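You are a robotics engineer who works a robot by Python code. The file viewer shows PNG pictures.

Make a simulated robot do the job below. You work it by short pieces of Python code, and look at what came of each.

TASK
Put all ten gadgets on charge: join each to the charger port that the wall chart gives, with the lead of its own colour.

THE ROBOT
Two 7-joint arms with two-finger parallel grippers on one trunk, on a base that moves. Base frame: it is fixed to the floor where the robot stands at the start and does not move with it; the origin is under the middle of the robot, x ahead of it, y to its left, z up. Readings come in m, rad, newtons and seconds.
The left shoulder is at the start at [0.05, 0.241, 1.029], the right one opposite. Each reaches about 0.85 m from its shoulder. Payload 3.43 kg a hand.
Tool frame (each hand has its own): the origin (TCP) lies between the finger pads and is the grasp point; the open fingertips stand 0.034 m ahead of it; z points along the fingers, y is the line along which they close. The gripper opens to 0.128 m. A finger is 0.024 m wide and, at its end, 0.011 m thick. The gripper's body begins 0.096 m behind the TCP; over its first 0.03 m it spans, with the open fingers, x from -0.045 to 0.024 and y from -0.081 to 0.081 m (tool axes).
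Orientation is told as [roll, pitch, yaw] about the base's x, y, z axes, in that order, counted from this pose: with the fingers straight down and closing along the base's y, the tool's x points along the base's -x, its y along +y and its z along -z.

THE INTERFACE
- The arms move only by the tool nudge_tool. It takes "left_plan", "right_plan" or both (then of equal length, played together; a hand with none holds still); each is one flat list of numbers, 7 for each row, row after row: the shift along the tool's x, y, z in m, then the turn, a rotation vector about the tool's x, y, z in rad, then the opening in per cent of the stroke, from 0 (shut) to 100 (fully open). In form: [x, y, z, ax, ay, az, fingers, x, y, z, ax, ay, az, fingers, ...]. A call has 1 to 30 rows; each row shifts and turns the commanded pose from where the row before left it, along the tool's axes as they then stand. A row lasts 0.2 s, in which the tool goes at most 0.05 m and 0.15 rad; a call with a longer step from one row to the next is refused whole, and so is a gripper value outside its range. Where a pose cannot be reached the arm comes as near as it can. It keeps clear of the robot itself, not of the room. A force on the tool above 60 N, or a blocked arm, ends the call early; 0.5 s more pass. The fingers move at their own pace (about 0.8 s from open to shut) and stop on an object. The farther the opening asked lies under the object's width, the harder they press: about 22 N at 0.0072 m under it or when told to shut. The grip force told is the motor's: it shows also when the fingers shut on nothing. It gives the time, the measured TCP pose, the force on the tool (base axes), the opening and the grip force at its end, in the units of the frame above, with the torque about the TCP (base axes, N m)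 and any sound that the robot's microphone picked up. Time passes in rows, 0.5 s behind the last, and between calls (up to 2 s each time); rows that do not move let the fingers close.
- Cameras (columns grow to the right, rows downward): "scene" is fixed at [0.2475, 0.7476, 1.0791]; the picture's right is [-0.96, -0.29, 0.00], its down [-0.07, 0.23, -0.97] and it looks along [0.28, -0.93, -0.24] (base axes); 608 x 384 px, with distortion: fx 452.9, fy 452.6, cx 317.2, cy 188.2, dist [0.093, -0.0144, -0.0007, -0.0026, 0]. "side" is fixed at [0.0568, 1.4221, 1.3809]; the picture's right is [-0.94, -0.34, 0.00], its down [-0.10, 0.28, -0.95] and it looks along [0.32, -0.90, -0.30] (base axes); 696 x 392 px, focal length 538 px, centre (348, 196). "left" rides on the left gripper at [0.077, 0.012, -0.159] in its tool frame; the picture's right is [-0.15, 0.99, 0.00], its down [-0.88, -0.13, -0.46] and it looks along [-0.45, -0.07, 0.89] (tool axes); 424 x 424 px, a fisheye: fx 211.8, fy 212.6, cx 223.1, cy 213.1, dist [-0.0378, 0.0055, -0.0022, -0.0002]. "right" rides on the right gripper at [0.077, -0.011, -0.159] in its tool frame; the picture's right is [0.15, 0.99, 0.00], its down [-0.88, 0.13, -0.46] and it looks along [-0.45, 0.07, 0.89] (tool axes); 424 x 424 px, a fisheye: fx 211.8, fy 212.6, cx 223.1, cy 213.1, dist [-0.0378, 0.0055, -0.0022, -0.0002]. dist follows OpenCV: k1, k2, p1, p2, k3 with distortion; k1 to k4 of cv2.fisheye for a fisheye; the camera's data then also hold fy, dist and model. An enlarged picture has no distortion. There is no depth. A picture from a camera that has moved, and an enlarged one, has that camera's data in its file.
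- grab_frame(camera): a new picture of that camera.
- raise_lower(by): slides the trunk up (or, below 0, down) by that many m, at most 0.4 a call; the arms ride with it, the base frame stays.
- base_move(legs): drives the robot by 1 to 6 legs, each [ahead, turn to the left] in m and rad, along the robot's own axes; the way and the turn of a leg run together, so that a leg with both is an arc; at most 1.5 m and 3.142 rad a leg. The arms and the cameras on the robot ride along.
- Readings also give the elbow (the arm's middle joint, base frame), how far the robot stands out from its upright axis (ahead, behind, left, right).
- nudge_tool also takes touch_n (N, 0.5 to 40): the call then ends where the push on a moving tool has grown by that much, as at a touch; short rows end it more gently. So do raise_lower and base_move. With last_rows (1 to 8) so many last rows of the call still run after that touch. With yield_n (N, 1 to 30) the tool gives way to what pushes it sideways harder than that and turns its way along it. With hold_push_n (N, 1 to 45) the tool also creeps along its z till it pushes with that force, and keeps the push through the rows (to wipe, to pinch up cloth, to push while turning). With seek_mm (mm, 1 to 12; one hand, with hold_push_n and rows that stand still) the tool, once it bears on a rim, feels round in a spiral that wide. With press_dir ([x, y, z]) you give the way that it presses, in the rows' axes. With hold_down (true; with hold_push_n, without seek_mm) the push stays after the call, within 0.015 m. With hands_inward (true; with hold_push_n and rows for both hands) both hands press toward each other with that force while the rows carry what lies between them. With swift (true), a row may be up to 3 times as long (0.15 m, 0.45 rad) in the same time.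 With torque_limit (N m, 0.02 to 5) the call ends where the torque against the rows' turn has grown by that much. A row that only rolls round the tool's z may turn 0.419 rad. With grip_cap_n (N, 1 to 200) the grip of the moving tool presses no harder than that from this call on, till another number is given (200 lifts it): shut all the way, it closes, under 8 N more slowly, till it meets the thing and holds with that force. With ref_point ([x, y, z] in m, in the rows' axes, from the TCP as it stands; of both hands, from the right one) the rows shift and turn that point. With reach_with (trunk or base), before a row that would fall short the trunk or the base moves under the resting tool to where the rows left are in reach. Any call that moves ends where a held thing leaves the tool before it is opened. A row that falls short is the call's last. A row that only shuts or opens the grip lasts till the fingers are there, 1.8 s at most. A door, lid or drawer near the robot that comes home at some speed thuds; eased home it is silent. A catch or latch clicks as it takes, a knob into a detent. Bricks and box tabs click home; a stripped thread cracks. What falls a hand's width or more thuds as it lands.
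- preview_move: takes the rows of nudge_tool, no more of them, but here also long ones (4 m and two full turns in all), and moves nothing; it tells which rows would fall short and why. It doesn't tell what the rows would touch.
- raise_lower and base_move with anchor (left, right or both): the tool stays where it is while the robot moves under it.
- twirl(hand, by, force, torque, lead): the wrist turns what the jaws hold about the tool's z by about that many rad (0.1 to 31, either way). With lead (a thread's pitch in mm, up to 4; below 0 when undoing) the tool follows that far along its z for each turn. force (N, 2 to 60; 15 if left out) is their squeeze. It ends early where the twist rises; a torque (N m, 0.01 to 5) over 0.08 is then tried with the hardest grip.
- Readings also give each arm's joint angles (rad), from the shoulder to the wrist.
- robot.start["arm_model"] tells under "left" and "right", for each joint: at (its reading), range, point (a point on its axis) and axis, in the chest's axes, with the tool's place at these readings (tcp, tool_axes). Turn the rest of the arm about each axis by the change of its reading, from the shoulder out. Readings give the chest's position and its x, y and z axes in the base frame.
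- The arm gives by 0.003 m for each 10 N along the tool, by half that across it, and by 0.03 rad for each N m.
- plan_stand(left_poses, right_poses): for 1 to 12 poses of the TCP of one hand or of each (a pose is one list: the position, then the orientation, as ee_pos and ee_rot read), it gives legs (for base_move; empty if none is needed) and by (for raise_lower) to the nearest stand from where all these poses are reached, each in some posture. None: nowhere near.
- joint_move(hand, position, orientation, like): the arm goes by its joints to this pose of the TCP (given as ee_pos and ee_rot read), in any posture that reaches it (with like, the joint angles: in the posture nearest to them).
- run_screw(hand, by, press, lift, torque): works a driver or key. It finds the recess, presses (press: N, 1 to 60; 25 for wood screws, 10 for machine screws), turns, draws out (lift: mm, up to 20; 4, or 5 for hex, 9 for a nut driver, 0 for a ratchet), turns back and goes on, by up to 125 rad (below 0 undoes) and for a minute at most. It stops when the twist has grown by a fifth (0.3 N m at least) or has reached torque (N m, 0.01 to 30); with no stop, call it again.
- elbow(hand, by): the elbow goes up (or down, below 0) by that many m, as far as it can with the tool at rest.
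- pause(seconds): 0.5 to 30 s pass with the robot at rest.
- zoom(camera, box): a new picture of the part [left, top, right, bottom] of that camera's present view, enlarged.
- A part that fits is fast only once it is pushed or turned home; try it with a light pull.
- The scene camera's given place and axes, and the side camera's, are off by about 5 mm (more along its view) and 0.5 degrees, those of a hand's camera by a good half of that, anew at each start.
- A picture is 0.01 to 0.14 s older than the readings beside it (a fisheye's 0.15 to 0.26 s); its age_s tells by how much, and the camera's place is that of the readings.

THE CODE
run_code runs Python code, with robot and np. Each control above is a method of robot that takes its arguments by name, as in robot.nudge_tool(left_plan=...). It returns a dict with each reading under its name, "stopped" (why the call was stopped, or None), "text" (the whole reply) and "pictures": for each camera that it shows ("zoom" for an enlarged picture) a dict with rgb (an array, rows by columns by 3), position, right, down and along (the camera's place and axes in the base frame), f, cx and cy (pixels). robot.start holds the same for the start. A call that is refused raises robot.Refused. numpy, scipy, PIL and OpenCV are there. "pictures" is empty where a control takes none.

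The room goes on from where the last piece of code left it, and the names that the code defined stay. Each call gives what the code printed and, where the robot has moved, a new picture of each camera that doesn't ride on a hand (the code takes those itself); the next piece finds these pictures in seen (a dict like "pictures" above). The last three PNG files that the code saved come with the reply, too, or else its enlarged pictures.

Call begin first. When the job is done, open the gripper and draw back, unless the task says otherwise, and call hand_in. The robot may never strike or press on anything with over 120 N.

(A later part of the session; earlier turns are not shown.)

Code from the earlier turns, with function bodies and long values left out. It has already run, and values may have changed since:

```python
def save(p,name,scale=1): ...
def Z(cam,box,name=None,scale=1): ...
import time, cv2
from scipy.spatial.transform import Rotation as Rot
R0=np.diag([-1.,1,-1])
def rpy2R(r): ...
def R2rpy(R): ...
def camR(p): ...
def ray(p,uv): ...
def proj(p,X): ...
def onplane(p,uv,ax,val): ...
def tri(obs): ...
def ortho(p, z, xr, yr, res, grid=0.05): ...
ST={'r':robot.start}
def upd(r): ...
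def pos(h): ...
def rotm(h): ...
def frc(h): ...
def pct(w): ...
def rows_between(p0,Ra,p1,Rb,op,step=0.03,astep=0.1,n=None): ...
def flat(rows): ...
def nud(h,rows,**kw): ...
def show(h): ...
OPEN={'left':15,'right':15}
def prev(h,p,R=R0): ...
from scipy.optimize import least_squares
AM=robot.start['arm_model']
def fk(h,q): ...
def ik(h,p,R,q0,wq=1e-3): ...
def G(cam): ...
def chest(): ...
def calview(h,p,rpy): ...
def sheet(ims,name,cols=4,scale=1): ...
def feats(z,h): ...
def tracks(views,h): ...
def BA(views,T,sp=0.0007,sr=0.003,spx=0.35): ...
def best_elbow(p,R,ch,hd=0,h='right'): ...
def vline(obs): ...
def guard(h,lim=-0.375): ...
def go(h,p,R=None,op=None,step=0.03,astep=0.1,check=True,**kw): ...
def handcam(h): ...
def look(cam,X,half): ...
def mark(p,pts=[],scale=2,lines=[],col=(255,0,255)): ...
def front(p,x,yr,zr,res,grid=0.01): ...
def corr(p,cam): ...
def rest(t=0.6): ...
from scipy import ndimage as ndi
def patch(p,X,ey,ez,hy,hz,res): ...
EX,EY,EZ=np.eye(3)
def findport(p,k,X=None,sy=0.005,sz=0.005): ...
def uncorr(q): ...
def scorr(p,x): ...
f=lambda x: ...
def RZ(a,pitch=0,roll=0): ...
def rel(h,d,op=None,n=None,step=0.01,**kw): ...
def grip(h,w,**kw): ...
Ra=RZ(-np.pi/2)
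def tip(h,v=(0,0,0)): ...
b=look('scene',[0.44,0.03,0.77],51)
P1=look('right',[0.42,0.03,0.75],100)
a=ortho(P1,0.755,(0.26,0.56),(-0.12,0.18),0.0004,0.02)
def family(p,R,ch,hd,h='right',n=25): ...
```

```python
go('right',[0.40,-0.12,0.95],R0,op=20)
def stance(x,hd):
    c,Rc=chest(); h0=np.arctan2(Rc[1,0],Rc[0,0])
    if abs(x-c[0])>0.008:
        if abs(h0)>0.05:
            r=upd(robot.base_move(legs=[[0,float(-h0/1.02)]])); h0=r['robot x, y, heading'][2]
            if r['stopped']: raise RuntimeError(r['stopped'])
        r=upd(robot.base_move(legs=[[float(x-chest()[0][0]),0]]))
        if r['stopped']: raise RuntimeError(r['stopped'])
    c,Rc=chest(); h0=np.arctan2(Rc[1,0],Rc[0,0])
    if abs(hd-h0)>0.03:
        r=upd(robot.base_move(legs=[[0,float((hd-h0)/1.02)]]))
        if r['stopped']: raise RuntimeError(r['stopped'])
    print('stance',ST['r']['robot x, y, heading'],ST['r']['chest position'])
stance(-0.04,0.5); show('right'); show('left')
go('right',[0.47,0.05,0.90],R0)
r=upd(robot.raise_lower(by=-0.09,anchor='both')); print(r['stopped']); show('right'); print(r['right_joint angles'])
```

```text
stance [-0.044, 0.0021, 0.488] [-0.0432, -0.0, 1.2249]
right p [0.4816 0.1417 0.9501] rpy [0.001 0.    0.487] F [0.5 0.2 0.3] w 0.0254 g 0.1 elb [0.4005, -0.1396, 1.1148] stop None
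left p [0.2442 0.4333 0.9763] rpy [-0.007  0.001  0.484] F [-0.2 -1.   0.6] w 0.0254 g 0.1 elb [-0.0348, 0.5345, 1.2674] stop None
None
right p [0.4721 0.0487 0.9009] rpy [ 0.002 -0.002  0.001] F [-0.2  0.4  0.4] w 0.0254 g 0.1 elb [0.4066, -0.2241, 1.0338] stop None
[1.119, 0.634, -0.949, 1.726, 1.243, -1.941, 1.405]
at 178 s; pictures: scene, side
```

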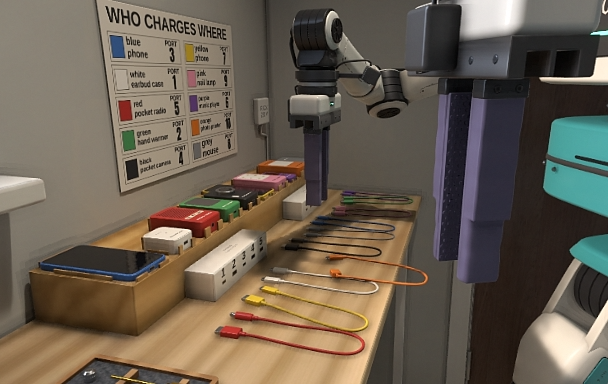

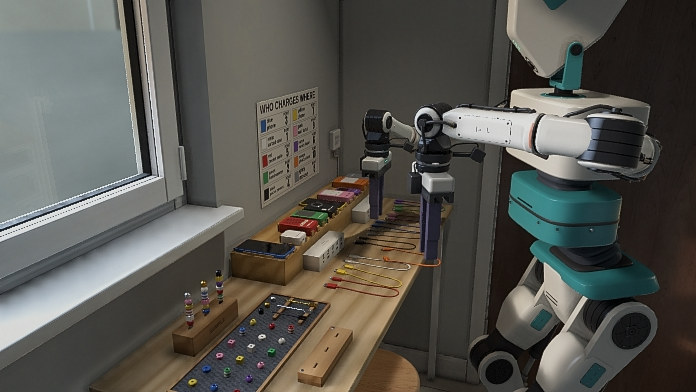

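```python
TZ=0.7503
DIM={'A':dict(w=0.016,t=0.008,nw=0.012,nt=0.0045,nl=0.009),'C':dict(w=0.0116,t=0.0065,nw=0.0083,nt=0.0026,nl=0.0065),'B':dict(w=0.0096,t=0.0096,nw=0.0055,nt=0.0055,nl=0.009)}
def prism(x0,x1,w,t,rnd):
    if rnd: s=[(w/2*np.cos(a),t/2*np.sin(a)) for a in np.arange(12)*np.pi/6]
    else:
        c=min(0.0007,t/4); s=[(sy*(w/2-a),sz*(t/2-b)) for sy in (1,-1) for sz in (1,-1) for a,b in ((0,c),(c,0))]
    return np.array([(x,y,z) for x in (x0,x1) for y,z in s])
def parts(kind):
    d=DIM[kind]; r=kind=='B'
    return [prism(-0.024,0,d['w'],d['t'],r),prism(-0.032,-0.024,0.005,0.005,True),prism(0,d['nl']-0.0004,d['nw'],d['nt'],r)]
def Rz(a): return Rot.from_euler('z',a).as_matrix()
def hulls(p,kind,X,R):
    out=[]
    for P in parts(kind):
        uv=proj(p,X+P@R.T); idx=cv2.convexHull(uv.astype(np.float32),returnPoints=False)[:,0]
        W=(X+P@R.T)[idx]; out.append(np.vstack([W,W[:1]]))
    return out
COL={'red':(190,35,35),'orange':(215,105,30),'yellow':(205,170,30),'green':(45,125,55),'blue':(45,85,165),'purple':(90,45,135),'pink':(220,115,150),'white':(220,215,205),'grey':(120,120,120),'black':(35,35,35)}
def chroma(a):
    a=np.asarray(a,np.float32)+4; return a/a.sum(-1,keepdims=True)
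def findplug(p,col,kind,xy,yaw,rad=0.012,dyaw=0.5,z=None):
    z=TZ+DIM[kind]['t']/2 if z is None else z; res=0.0002; X0=np.array([xy[0],xy[1],z]); hw=0.024
    im,a,b,ok=patch(p,X0,-EY,-EX,hw+rad,hw+rad,res)
    ch=chroma(cv2.GaussianBlur(im,(0,0),1)); c0=chroma(COL[col]); tb=chroma((175,140,95))
    near=(np.linalg.norm(ch-tb,axis=-1)<0.05)&ok
    if near.sum()>2000: tb=np.median(ch[near],0)
    d=c0-tb; L=np.linalg.norm(d); d=d/L; t=(ch-tb)@d; perp=np.linalg.norm(ch-tb-t[...,None]*d,axis=-1)
    S=np.clip((t/L-0.25)/0.45,0,1)*np.clip(1.6-perp/(0.35*L+0.01),0,1); S=(S*ok).astype(np.float32)
    neutral=col in('white','grey','black'); n=int(round(hw/res)); C=p['position']
    def score(ya):
        R=Rz(ya); M=np.zeros((2*n+1,2*n+1),np.uint8); N=M.copy()
        for k,P in enumerate(parts(kind)):
            W=X0+(P+[0.012,0,0])@R.T; W=C+(W-C)*((z-C[2])/(W[:,2]-C[2]))[:,None]
            uv=np.c_[-(W[:,1]-X0[1])/res+n,-(W[:,0]-X0[0])/res+n]
            cv2.fillConvexPoly(M if (k<2 or neutral) else N,np.round(cv2.convexHull(uv.astype(np.float32))*16).astype(np.int32),255,cv2.LINE_AA,4)
        M=M.astype(np.float32)/255; ring=cv2.dilate(M,np.ones((17,17)))-M
        T=M/M.sum()-ring/ring.sum()
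        s=cv2.matchTemplate(S,T,cv2.TM_CCORR); i,j=np.unravel_index(s.argmax(),s.shape)
        return s[i,j],i-(s.shape[0]-1)/2,j-(s.shape[1]-1)/2,ya
    best=max(score(ya) for ya in yaw+np.arange(-dyaw,dyaw+1e-6,0.07))
    best=max(score(ya) for ya in best[3]+np.arange(-0.07,0.071,0.01))
    s,i,j,ya=best; Xc=X0-EX*i*res-EY*j*res; X=Xc+Rz(ya)@[0.012,0,0]
    im2,_,_,_=patch(p,Xc,-EY,-EX,0.03,0.03,res); im2=im2.copy()
    for W in hulls(p,kind,X,Rz(ya)):
        W=C+(W-C)*((z-C[2])/(W[:,2]-C[2]))[:,None]
        cv2.polylines(im2,[np.round(np.c_[-(W[:,1]-Xc[1])/res+150,-(W[:,0]-Xc[0])/res+150]*16).astype(np.int32)],True,(0,255,255),1,cv2.LINE_AA,4)
    return dict(X=X,yaw=ya,s=float(s),im=im2,col=col,kind=kind,c=Xc)
def overview(h,X=(0.48,0,0.755),xr=(0.33,0.63),yw=0.2,name='o.png',half=130,res=0.0004):
    p=look(h,X,half); ortho(p,0.755,xr,(X[1]-yw,X[1]+yw),res,0.02).save(name); return p
go('right',[0.50,0.04,0.86],R0,op=70); rest()
p=look('right',[0.44,0.045,0.755],60)
fa=findplug(p,'orange','A',(0.43,0.082),-1.2); fc=findplug(p,'orange','C',(0.448,0.008),0.5)
p2=look('right',[0.54,-0.03,0.755],60)
fb=findplug(p2,'black','A',(0.54,-0.013),0);p2=look('right',[0.53,0.11,0.755],60); fw=findplug(p2,'white','C',(0.524,0.09),0)
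for f in (fa,fc,fb,fw): print(f['X'],f['yaw'],f['s'])
sheet([f['im'] for f in (fa,fc,fb,fw)],'f.png',4)
```

```text
[0.4331 0.0694 0.7543] -1.17 0.6682841777801514
[0.4572 0.0129 0.7535] 0.4600000000000001 0.649428129196167
[ 0.5518 -0.0136  0.7543] 0.05000000000000006 0.4341362416744232
[0.5342 0.0898 0.7535] 0.030000000000000054 0.8509262800216675
at 179 s; pictures: scene, side, f.png
```

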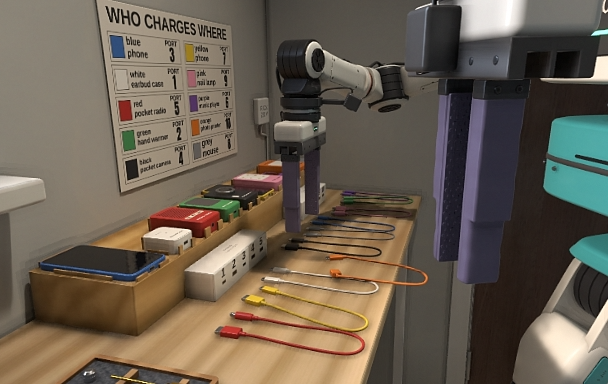

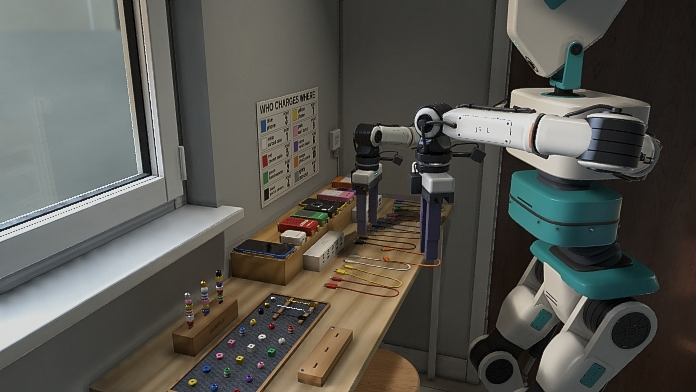

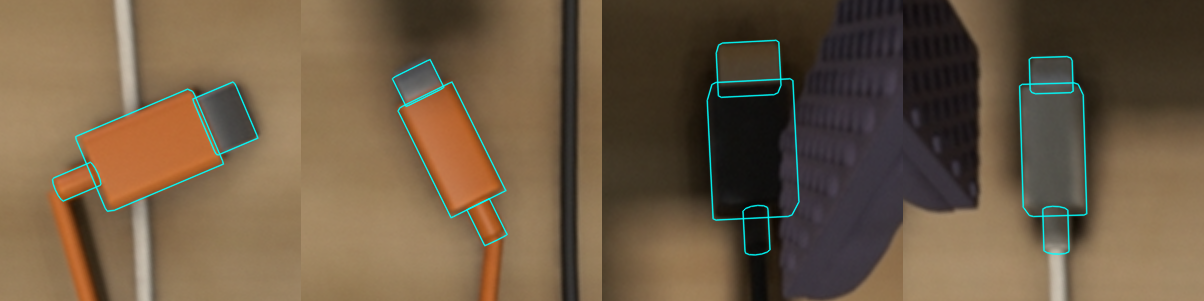

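```python
ZT=0.7845
def meas(h):
    q=corr(robot.grab_frame(camera=h)['pictures'][h],h); return q['tcp'],q['R']
def fine(h,p,R,tol=0.0007,atol=0.007,it=4,axes=(1,1,1)):
    p=np.array(p,float)
    for k in range(it+1):
        a,b=meas(h); e=(p-a)*axes; rv=Rot.from_matrix(b.T@R).as_rotvec()
        if (np.abs(e).max()<tol and np.abs(rv).max()<atol) or k==it: break
        g=1.0 if k==0 else 0.8
        nud(h,rows_between(a,b,a+g*e,b@Rot.from_rotvec(g*rv).as_matrix(),OPEN[h],step=0.01,astep=0.05)+[[0,0,0,0,0,0,OPEN[h]]])
    return a,e
HELD={}
def see(h,col,kind,xy,yaw,z=0.835,ahead=0.035,lat=0,rad=0.012,dyaw=0.5,vyaw=None,op=0.05):
    vy=yaw if vyaw is None else vyaw
    t=np.array([xy[0],xy[1],z])+Rz(vy)@[ahead,lat,0]
    if t[0]>0.545: t[2]=max(z,0.87)
    t[0]=min(t[0],0.59)
    if np.linalg.norm((pos(h)-t)[:2])>0.03 and pos(h)[2]<0.86: go(h,[*pos(h)[:2],0.87],rotm(h))
    if np.linalg.norm((pos(h)-t)[:2])>0.03: go(h,[*t[:2],max(0.87,t[2])],RZ(vy),op=pct(op))
    go(h,t,RZ(vy),op=pct(op)); rest(0.5)
    p=look(h,[xy[0],xy[1],0.754],45)
    f=findplug(p,col,kind,xy,yaw,rad,dyaw); f['p']=p
    print('see',col,kind,f['X'],'yaw %.2f s %.2f'%(f['yaw'],f['s'])); return f
def pick(h,f,back=0.020,lat=0,gap=0.005,zmax=0.7868,roll=0):
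    w=DIM[f['kind']]['w']; R=RZ(f['yaw'],0,roll); g=f['X']+Rz(f['yaw'])@[-back,lat,0]; off=-(R@[0,0,0.034]); g[:2]+=off[:2]
    go(h,[g[0],g[1],max(pos(h)[2],0.83)],R,op=pct(w+gap)); go(h,[g[0],g[1],0.798],R,step=0.015)
    a,e=fine(h,[g[0],g[1],0.7965],R,axes=(1,1,0.3))
    r=rel(h,[0,0,0.780-a[2]],step=0.0013,touch_n=2.5); a,b=meas(h)
    print('down',a,'err',(a-g)[:2],'touch' if r['stopped'] else 'NO TOUCH')
    if a[2]>zmax: raise RuntimeError('fingers stand on something')
    grip(h,0); a,b=meas(h); wd=ST['r'][h+'_gripper_width']
    X=f['X'].copy(); o=b.T@(X-a); o[1]=0; o[2]=0.034-DIM[f['kind']]['t']/2+max(0,a[2]-0.7858)
    HELD[h]=dict(o=o,kind=f['kind'],col=f['col'])
    print('grip w',wd,'o',o)
    if abs(wd-(w-0.001))>0.0025: raise RuntimeError('odd width')
    rel(h,[0,0,0.012],step=0.004)
def carry(h,t,yaw=0,z=0.87,step=0.015):
    go(h,[*pos(h)[:2],max(z,pos(h)[2])],rotm(h),step=step); go(h,[t[0],t[1],z],RZ(yaw),step=step,astep=0.08)
    if abs(ST['r'][h+'_gripper_width']-DIM[HELD[h]['kind']]['w'])>0.004: raise RuntimeError('lost')
def place(h,xy,yaw=0,z=0.87):
    R=RZ(yaw); t=np.array([xy[0],xy[1],0])-R@HELD[h]['o']
    carry(h,t,yaw,z); go(h,[t[0],t[1],0.80],R,step=0.012); a,e=fine(h,[t[0],t[1],0.797],R,tol=0.0015,atol=0.02,it=1)
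    r=rel(h,[0,0,0.780-a[2]],step=0.0015,touch_n=2.5); print('placed',pos(h),'touch' if r['stopped'] else 'NO TOUCH')
    grip(h,DIM[HELD[h]['kind']]['w']+0.005); rel(h,[0,0,0.02],step=0.005); rel(h,[0,0,0.06],step=0.02)
t0=time.time()
f=see('right','orange','C',(0.447,0.008),0.46)
pick('right',f,back=0.008,lat=0.001,gap=0.0045)
a=look('scene',tip('right'),51); b=look('right',tip('right'),36)
sheet([f['im'],a,b],'f.png',3); print(time.time()-t0)
```

```text
see orange C [0.4576 0.0141 0.7535] yaw 0.46 s 0.73
down [0.4499 0.0113 0.7838] err [-0.0001 -0.0002] touch
grip w 0.011 o [-0.0082  0.      0.0308]
22.84963297843933
at 188 s; pictures: scene, side, f.png
```

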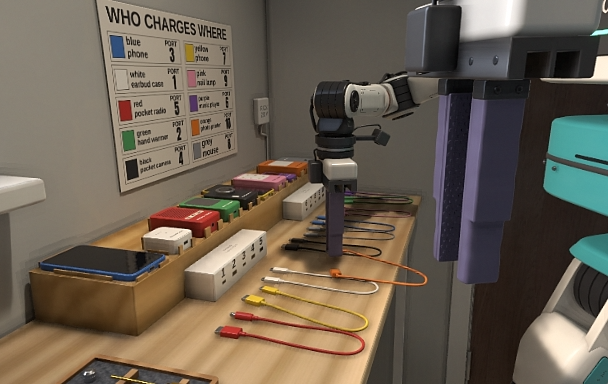

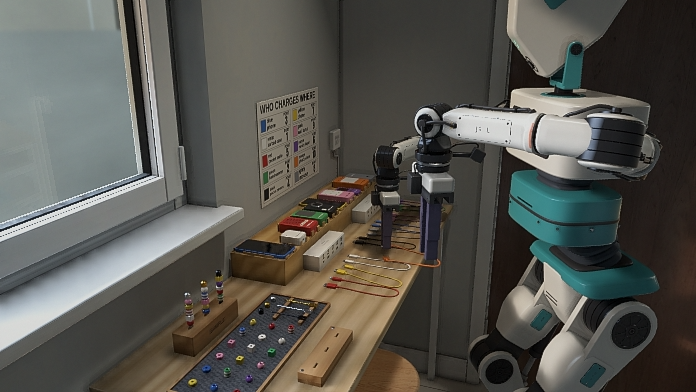

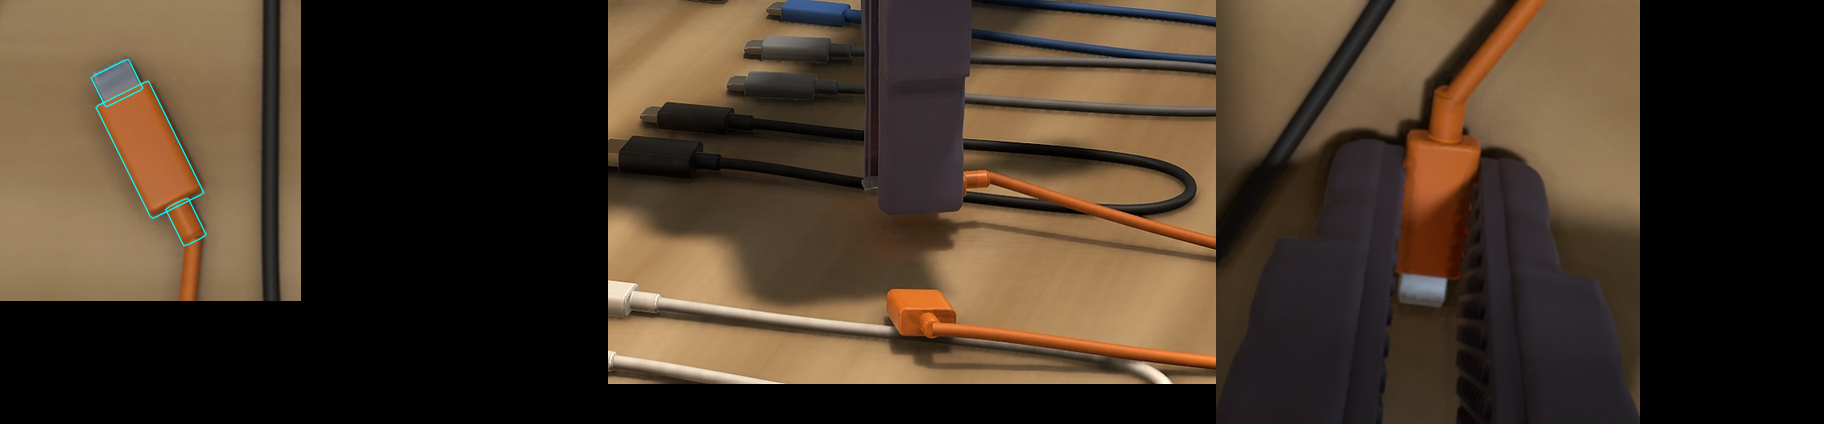

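```python
place('right',(0.603,-0.135),0); show('right')
go('right',[0.52,-0.02,0.90],R0,op=80); rest()
p=overview('right',(0.47,-0.01,0.755),xr=(0.28,0.63),yw=0.2)
```

```text
placed [ 0.596  -0.1348  0.7846] touch
right p [ 0.595  -0.1337  0.8656] rpy [-0.004  0.    -0.003] F [0.2 0.2 0.2] w 0.017 g 0.1 elb [0.376, -0.3382, 1.0677] stop None
at 203 s; pictures: scene, side, o.png
```

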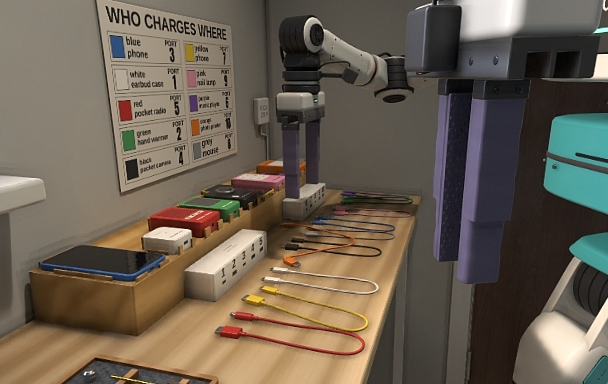

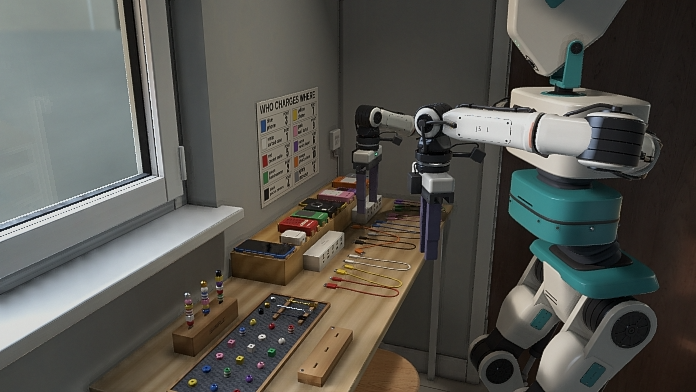

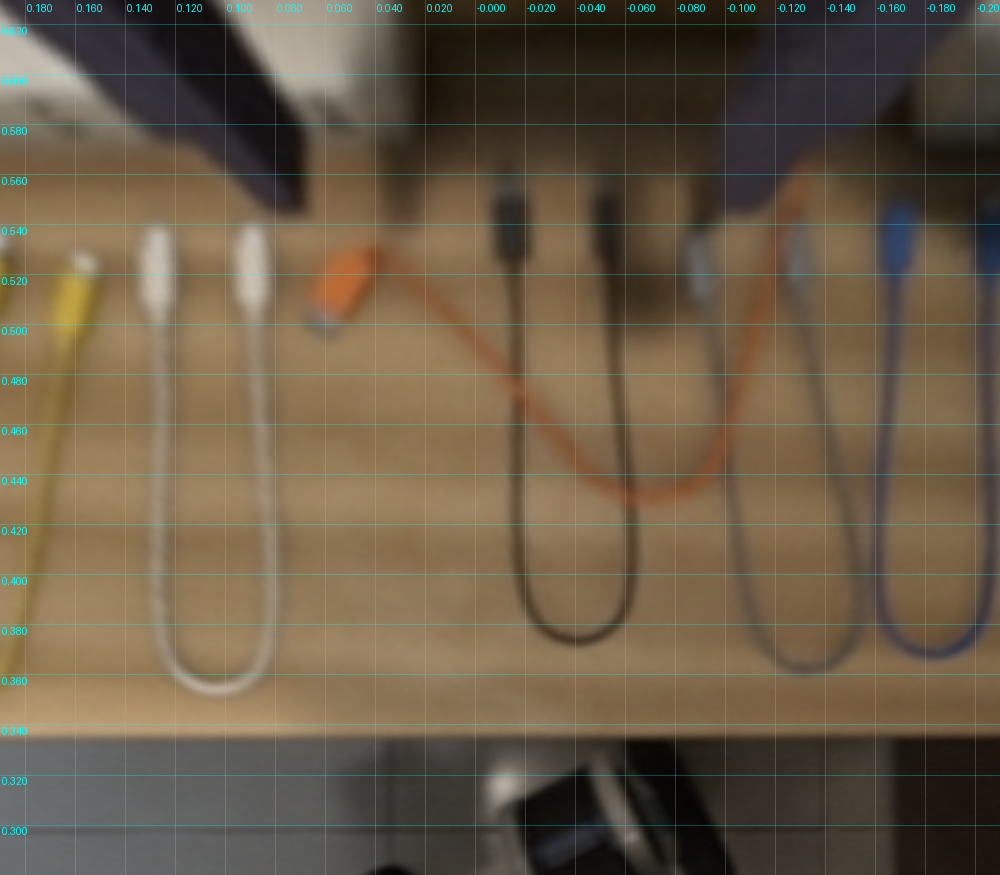

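```python
def yawof(h): return R2rpy(rotm(h))[2]
YAW={'left':0.,'right':0.}
def turn_to(h,p,yaw,**kw):
    # long yaw changes in parts, by the side that the wrist allows
    y0=yawof(h); y0=y0+2*np.pi*np.round((YAW[h]-y0)/(2*np.pi)); p0=pos(h); p=np.array(p,float)
    n=int(max(1,np.ceil(abs(yaw-y0)/1.5)))
    for k in range(1,n+1): go(h,p0+(p-p0)*k/n,RZ(y0+(yaw-y0)*k/n),**kw)
    YAW[h]=yaw
def see(h,col,kind,xy,yaw,z=0.835,ahead=0.035,lat=0,rad=0.012,dyaw=0.5,vyaw=None,op=0.06):
    vy=yaw if vyaw is None else vyaw
    t=np.array([xy[0],xy[1],z])+Rz(vy)@[ahead,lat,0]
    if t[0]>0.53: t[2]=max(z,0.86)
    t[0]=min(t[0],0.585)
    if pos(h)[2]<0.86: go(h,[*pos(h)[:2],0.87],rotm(h))
    turn_to(h,[*t[:2],max(0.885,t[2])],vy,op=pct(op))
    go(h,t,RZ(vy),op=pct(op)); rest(0.5)
    p=look(h,[xy[0],xy[1],0.754],45)
    f=findplug(p,col,kind,xy,yaw,rad,dyaw); f['p']=p
    print('see',col,kind,f['X'],'yaw %.2f s %.2f'%(f['yaw'],f['s'])); return f
def carry(h,t,yaw=0,z=0.86,step=0.015):
    go(h,[*pos(h)[:2],max(z,pos(h)[2])],rotm(h),step=step); turn_to(h,[t[0],t[1],z],yaw,step=step,astep=0.1)
    if abs(ST['r'][h+'_gripper_width']-DIM[HELD[h]['kind']]['w'])>0.004: raise RuntimeError('lost')
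f=see('right','orange','A',(0.515,0.053),2.5)
save(f['p'],'z.png'); sheet([f['im'],f['p']],'f.png',2); print(ST['r']['right_joint angles'])
```

```text
see orange A [0.5081 0.0577 0.7543] yaw 2.61 s 0.75
[1.204, 0.611, -1.258, 1.566, 1.271, -1.662, -1.115]
at 210 s; pictures: scene, side, z.png, f.png
```

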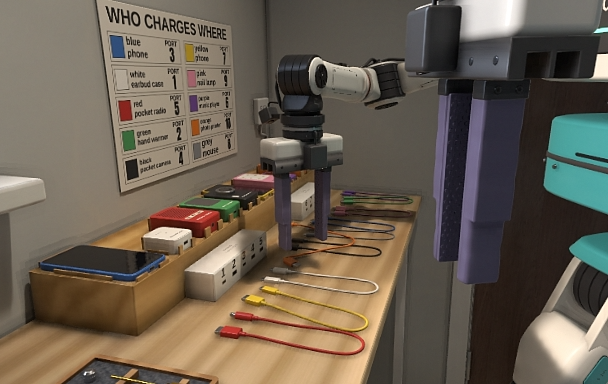

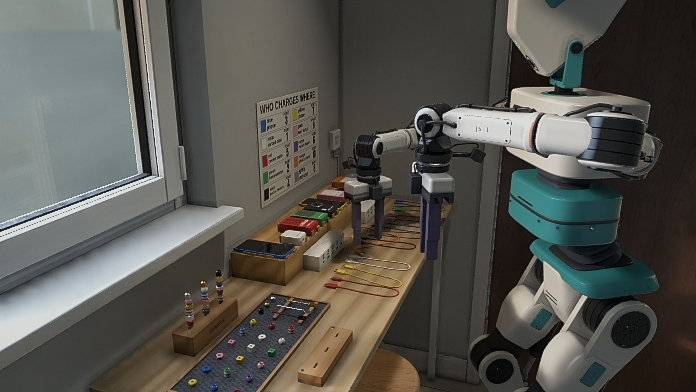

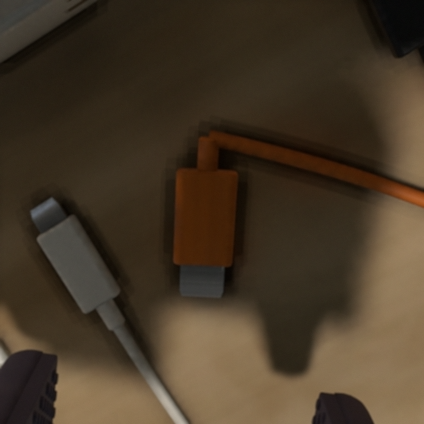

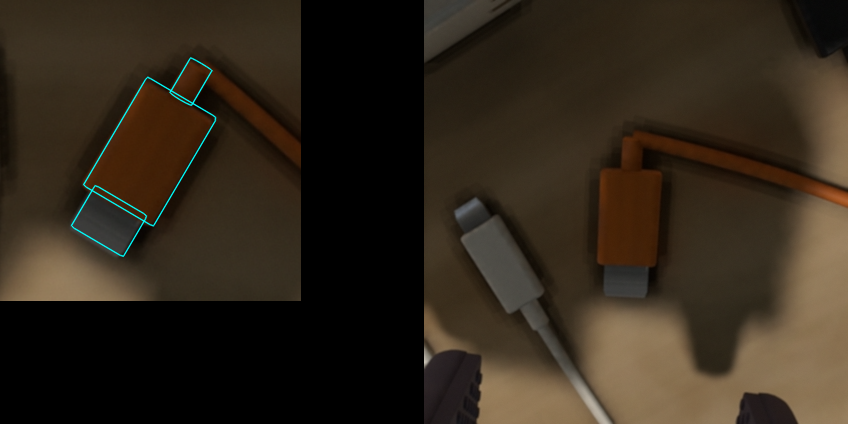

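```python
pick('right',f,back=0.011)
place('right',(0.600,-0.095),0); show('right')
go('right',[0.55,-0.04,0.90],R0,op=100); rest()
p=overview('right',(0.49,-0.04,0.755),xr=(0.33,0.63),yw=0.2,half=110)
```

```text
down [0.5189 0.0527 0.7842] err [0.0013 0.0005] touch
grip w 0.0149 o [-0.0118  0.      0.03  ]
placed [ 0.5858 -0.0968  0.784 ] touch
right p [ 0.5892 -0.0938  0.8623] rpy [-0.004  0.     0.004] F [-1.  -0.2  0. ] w 0.0209 g 0.0 elb [0.3877, -0.3148, 1.0649] stop None
at 235 s; pictures: scene, side, o.png
```

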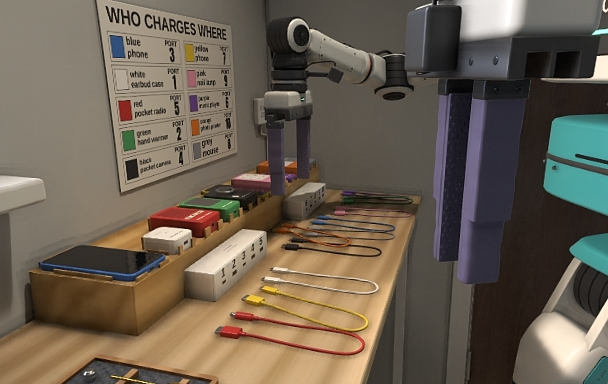

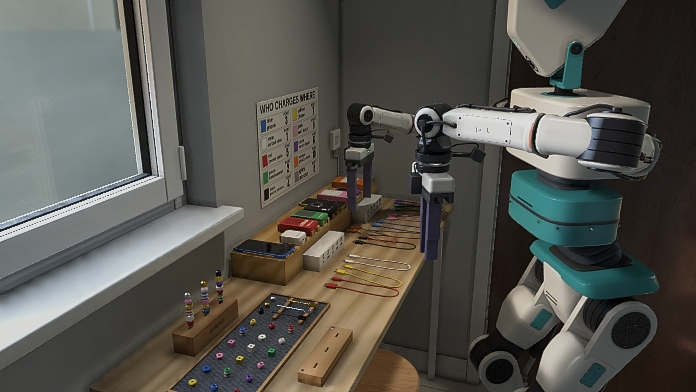

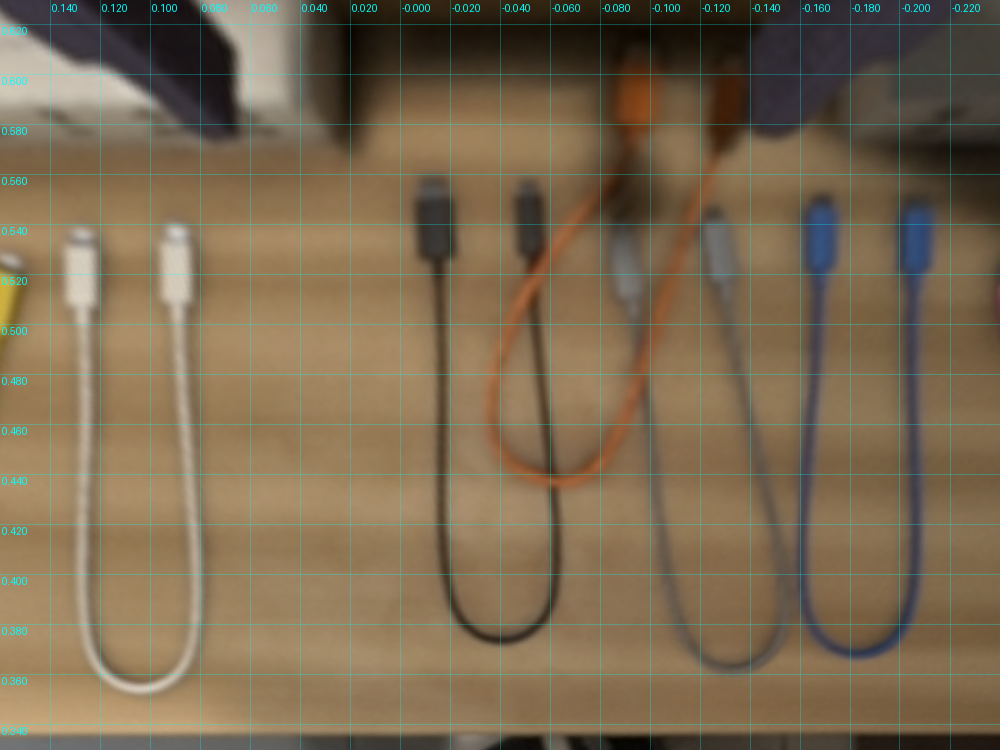

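```python
f=see('right','yellow','C',(0.511,0.160),-0.17)
pick('right',f,back=0.012)
ims=[f['im']]
for p in [(0.50,0.14,0.87),(0.49,0.11,0.94),(0.49,0.07,0.99)]:
    go('right',p,R0,step=0.012); rest(0.8); ims.append(look('scene',[0.46,0.12,0.82],130))
sheet(ims,'f.png',2); show('right')
```

```text
see yellow C [0.522  0.1586 0.7535] yaw -0.20 s 0.68
down [0.5094 0.1612 0.7834] err [-0.0008  0.0002] touch
grip w 0.0113 o [-0.0129  0.      0.0308]
right p [0.4886 0.0705 0.9919] rpy [0.009 0.005 0.002] F [0.6 0.5 0.6] w 0.0113 g 22.1 elb [0.4272, -0.2184, 1.156] stop None
at 254 s; pictures: scene, side, f.png
```

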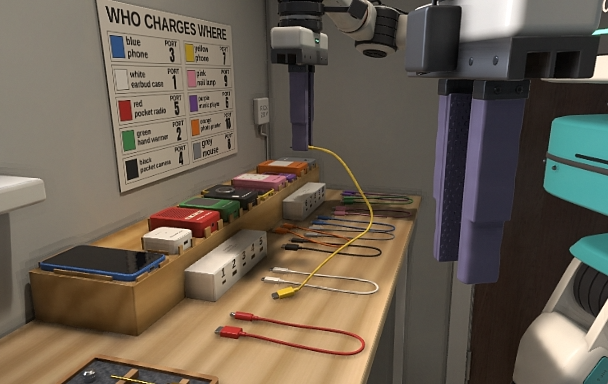

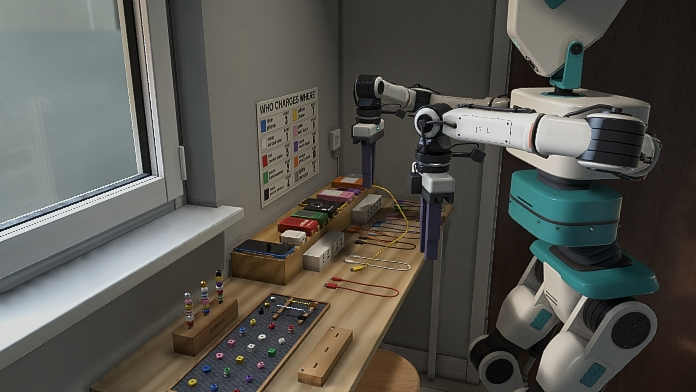

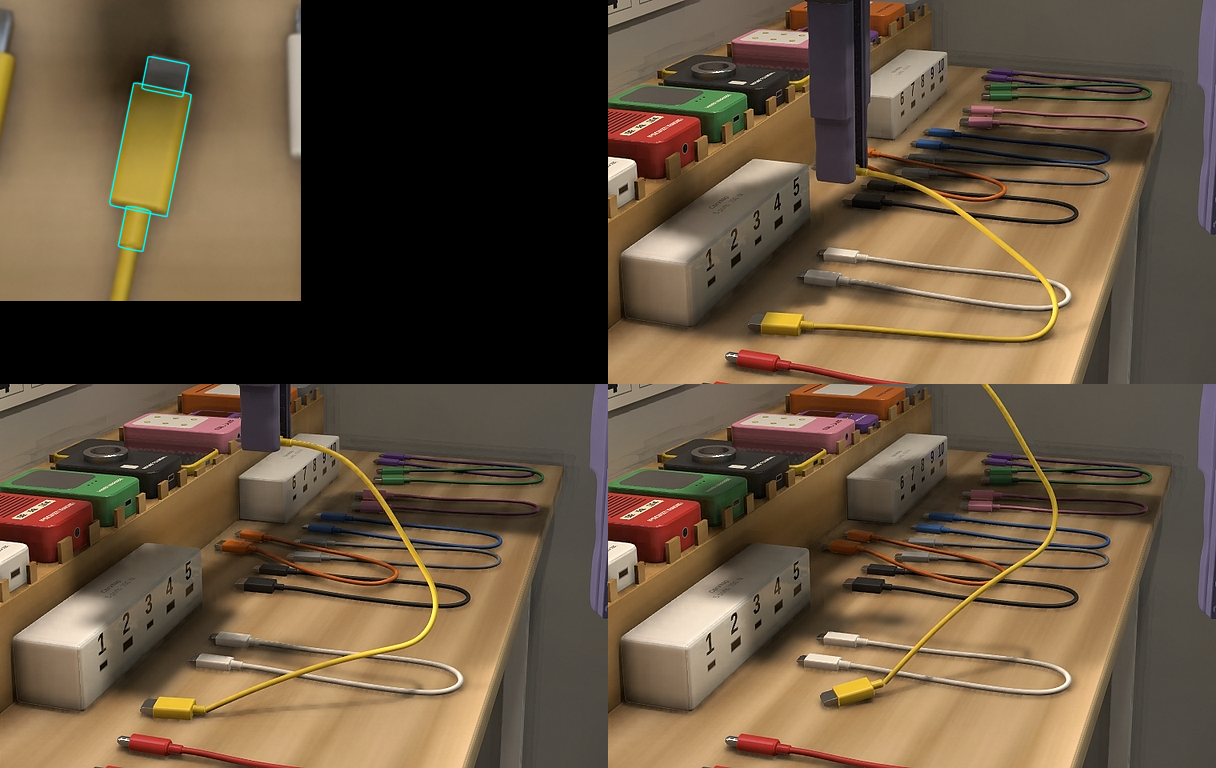

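```python
ims=[]
for p in [(0.49,0.10,1.055),(0.50,0.01,1.055)]:
    go('right',p,R0,step=0.008); rest(1.5); ims.append(look('scene',[0.48,0.06,0.85],130))
q=look('right',[0.47,0.04,0.80],90); ims.append(q)
sheet(ims,'f.png',3); show('right')
```

```text
right p [0.5018 0.0083 1.0559] rpy [-0.002 -0.002 -0.006] F [ 0.1  0.2 -0.5] w 0.0113 g 22.4 elb [0.4091, -0.2634, 1.2072] stop None
at 263 s; pictures: scene, side, f.png
```

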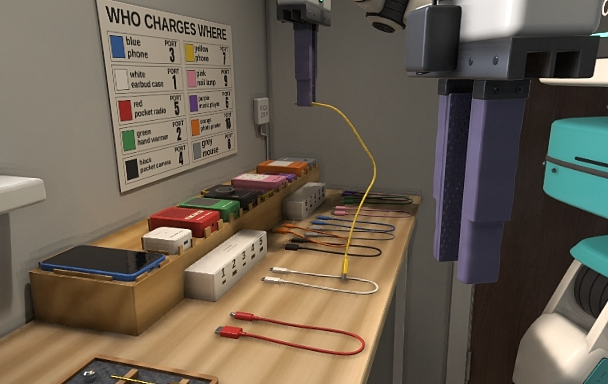

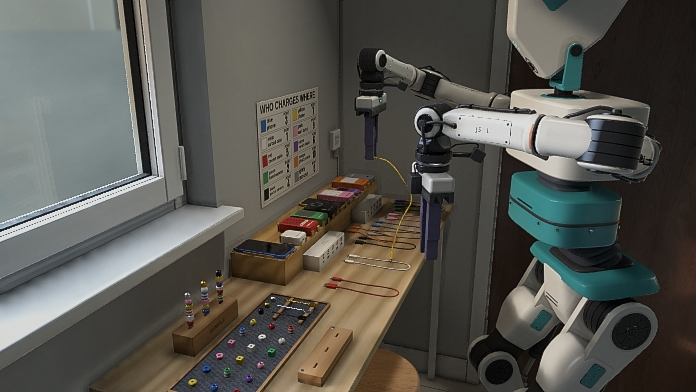

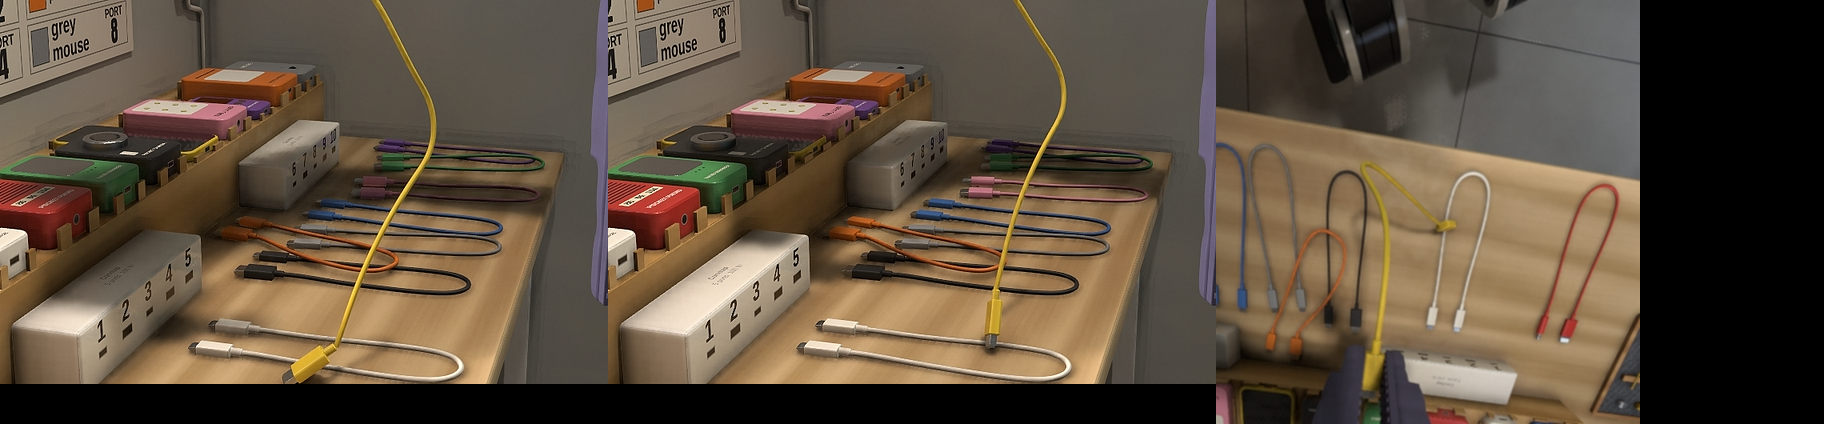

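```python
go('right',(0.50,0.02,1.08),R0,step=0.005); go('right',(0.585,0.0,1.08),R0,step=0.007); rest(2.5)
a=look('scene',[0.50,0.04,0.79],60); q=look('right',[0.50,0.04,0.79],60)
def cent(p,col,X,rad=60):
    im=np.asarray(p['rgb']); m=np.linalg.norm(chroma(im)-chroma(COL[col]),axis=-1)<0.06
    d=ndi.distance_transform_edt(m); u,v=proj(p,X); yy,xx=np.mgrid[:m.shape[0],:m.shape[1]]; d[np.hypot(xx-u,yy-v)>rad]=0
    i,j=np.unravel_index(ndi.gaussian_filter(d,2).argmax(),d.shape); return (j,i)
ua=cent(a,'yellow',[0.5,0.04,0.79],200); uq=cent(q,'yellow',[0.5,0.04,0.79],90); print(ua,uq,tri([(a,ua),(q,uq)]))
sheet([a,q],'f.png',2); show('right')
```

```text
(np.int64(247), np.int64(205)) (np.int64(132), np.int64(270)) (array([ 0.5213, -0.001 ,  0.7684]), [array([35.4, -0.5]), array([ 3. , 16.3])])
right p [ 0.5859 -0.0003  1.0819] rpy [-0.001 -0.006  0.003] F [0.3 0.5 0. ] w 0.0113 g 22.0 elb [0.4106, -0.2288, 1.2264] stop None
at 272 s; pictures: scene, side, f.png
```

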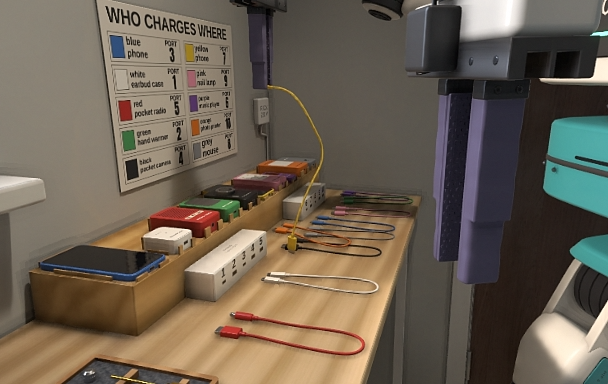

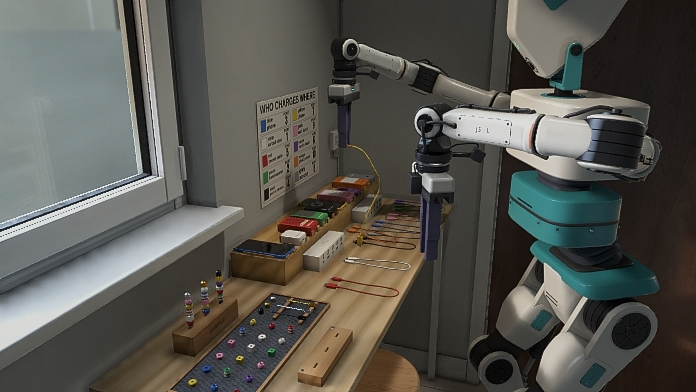

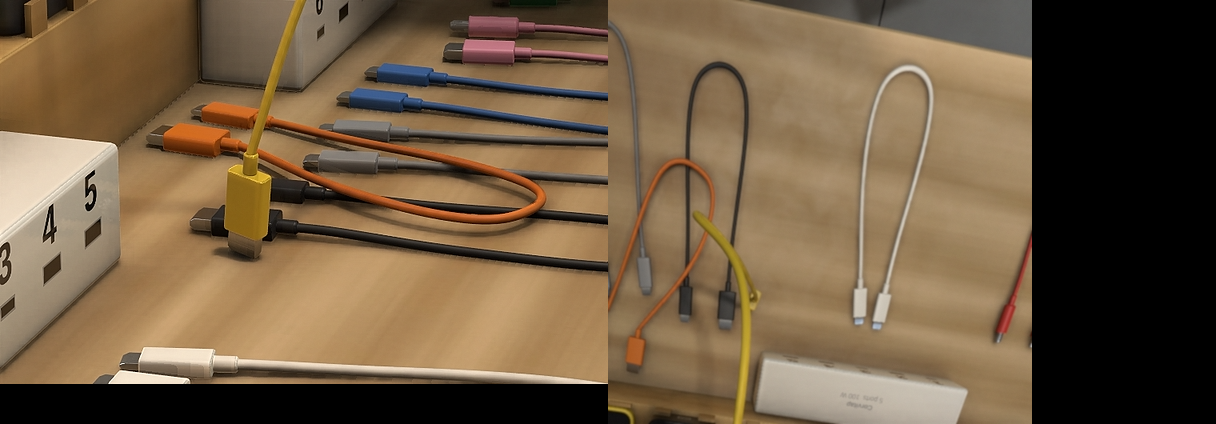

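```python
ims=[]
for p in [(0.582,0.025,1.068),(0.575,0.06,1.04),(0.565,0.06,0.99),(0.565,0.02,0.92)]:
    go('right',p,R0,step=0.006); rest(0.5); ims.append(look('scene',[0.50,0.04,0.79],70))
sheet(ims,'f.png',2); show('right')
```

```text
right p [0.5645 0.019  0.9186] rpy [-0.001  0.003  0.003] F [-0.4  0.1  0.1] w 0.0113 g 22.4 elb [0.421, -0.242, 1.1586] stop None
at 283 s; pictures: scene, side, f.png
```

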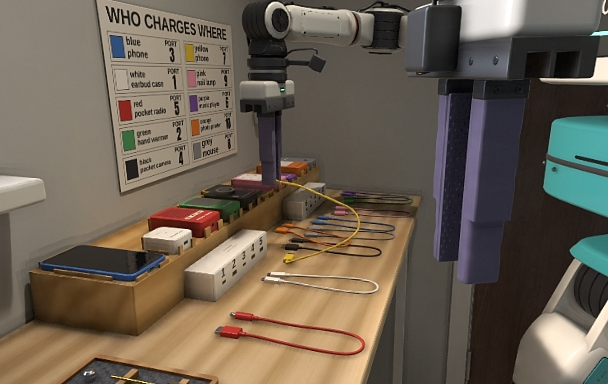

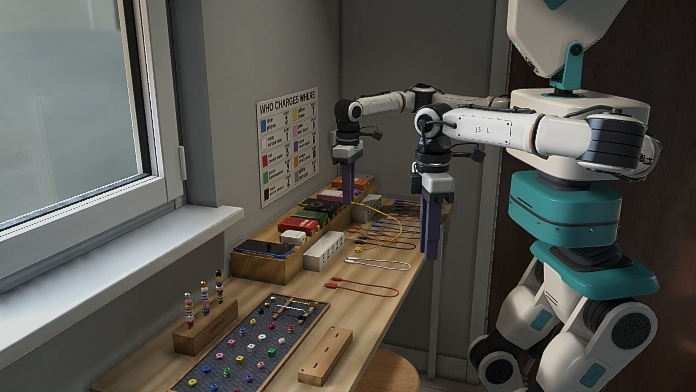

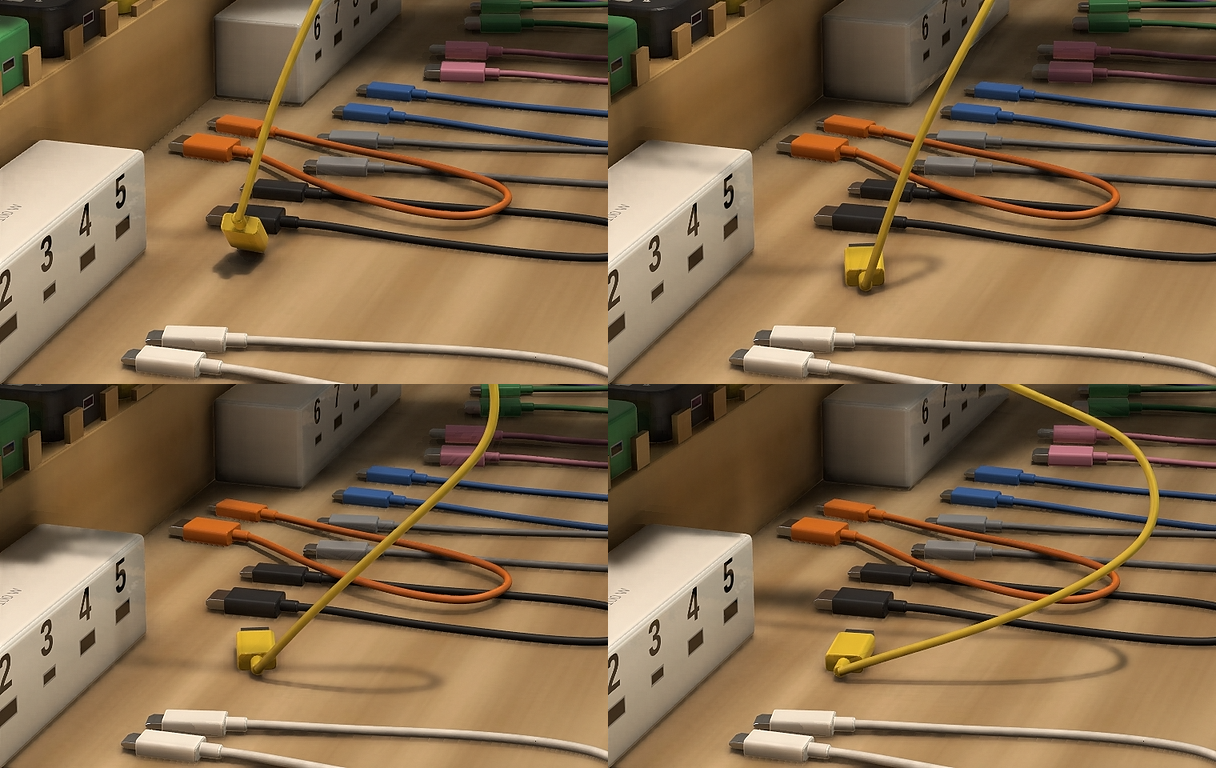

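```python
place('right',(0.600,-0.058),0,z=0.87)
go('right',[0.55,0.03,0.90],R0,op=100); rest()
p=overview('right',(0.49,0.02,0.755),xr=(0.33,0.63),yw=0.17,half=100)
```

```text
placed [ 0.5873 -0.0587  0.7849] touch
at 295 s; pictures: scene, side, o.png
```

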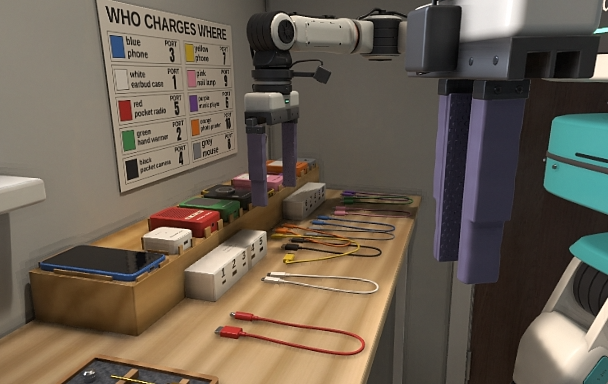

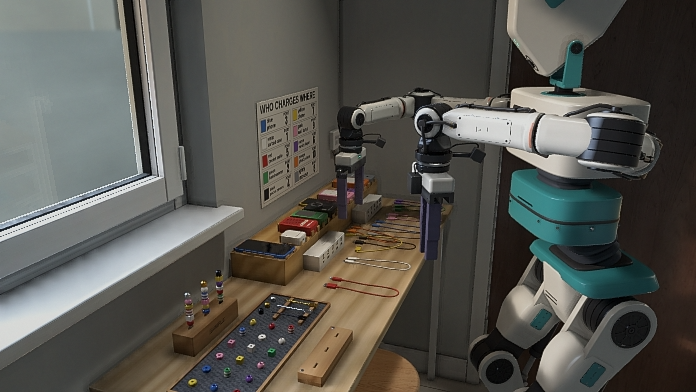

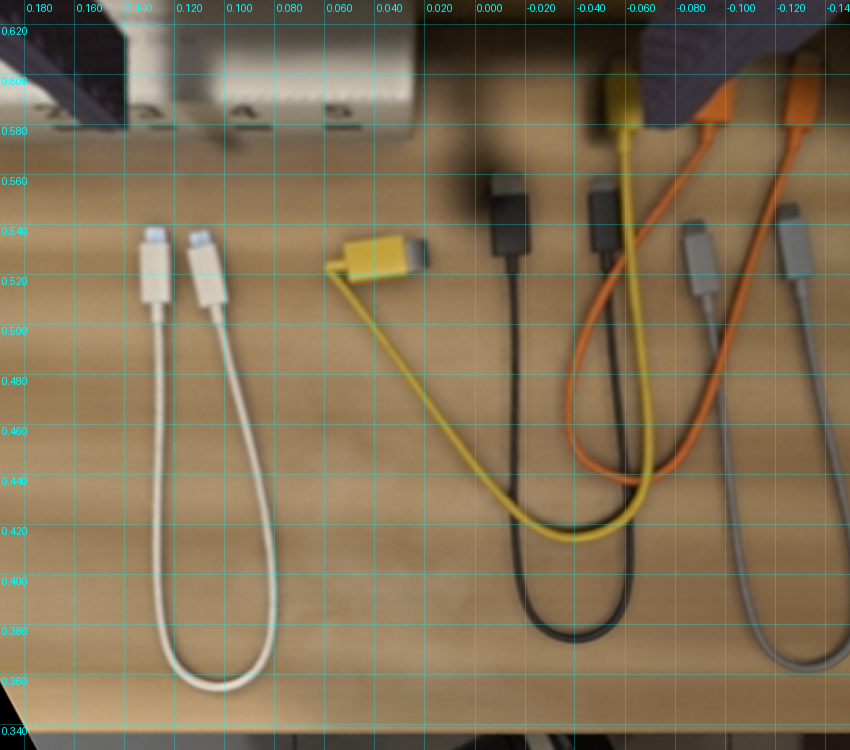

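```python
f=see('right','yellow','A',(0.526,0.04),-1.48,lat=0.0)
pick('right',f,back=0.006)
place('right',(0.603,-0.018),0,z=0.85)
def drag(h,xy,yaw,d,op=0.011,dyaw=0,lift=0.003):
    if pos(h)[2]<0.86: go(h,[*pos(h)[:2],0.87],rotm(h))
    turn_to(h,[*xy,0.87],yaw,op=pct(op)); go(h,[*xy,0.80],RZ(yaw),step=0.02); a,e=fine(h,[*xy,0.797],RZ(yaw),tol=0.001,atol=0.02,it=2)
    r=rel(h,[0,0,0.780-a[2]],step=0.0015,touch_n=2.5); print('drag down',pos(h)); grip(h,0); print('w',ST['r'][h+'_gripper_width'])
    rel(h,[0,0,lift]); go(h,pos(h)+[d[0],d[1],0],RZ(yaw+dyaw),step=0.006,astep=0.06); YAW[h]=yaw+dyaw; rel(h,[0,0,-lift+0.0005]); grip(h,op); rel(h,[0,0,0.02],step=0.005); rel(h,[0,0,0.06],step=0.02)
drag('right',(0.465,0.094),0.25,(0.0,-0.018),dyaw=-0.3)
go('right',[0.55,0.05,0.90],R0,op=100); YAW['right']=0; rest()
p=overview('right',(0.49,0.02,0.755),xr=(0.33,0.63),yw=0.17,half=100)
```

```text
see yellow A [0.5295 0.0291 0.7543] yaw -1.43 s 0.58
down [0.5281 0.0354 0.7874] err [-0.0006  0.0004] touch
Traceback (most recent call last):
  File "code46", line 3, in <module>
    pick('right',f,back=0.006)
    ~~~~^^^^^^^^^^^^^^^^^^^^^^
  File "code37", line 31, in pick
    if a[2]>zmax: raise RuntimeError('fingers stand on something')
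                  ^^^^^^^^^^^^^^^^^^^^^^^^^^^^^^^^^^^^^^^^^^^^^^^^
RuntimeError: fingers stand on something
at 306 s; pictures: scene, side, 500_zoom.png
```

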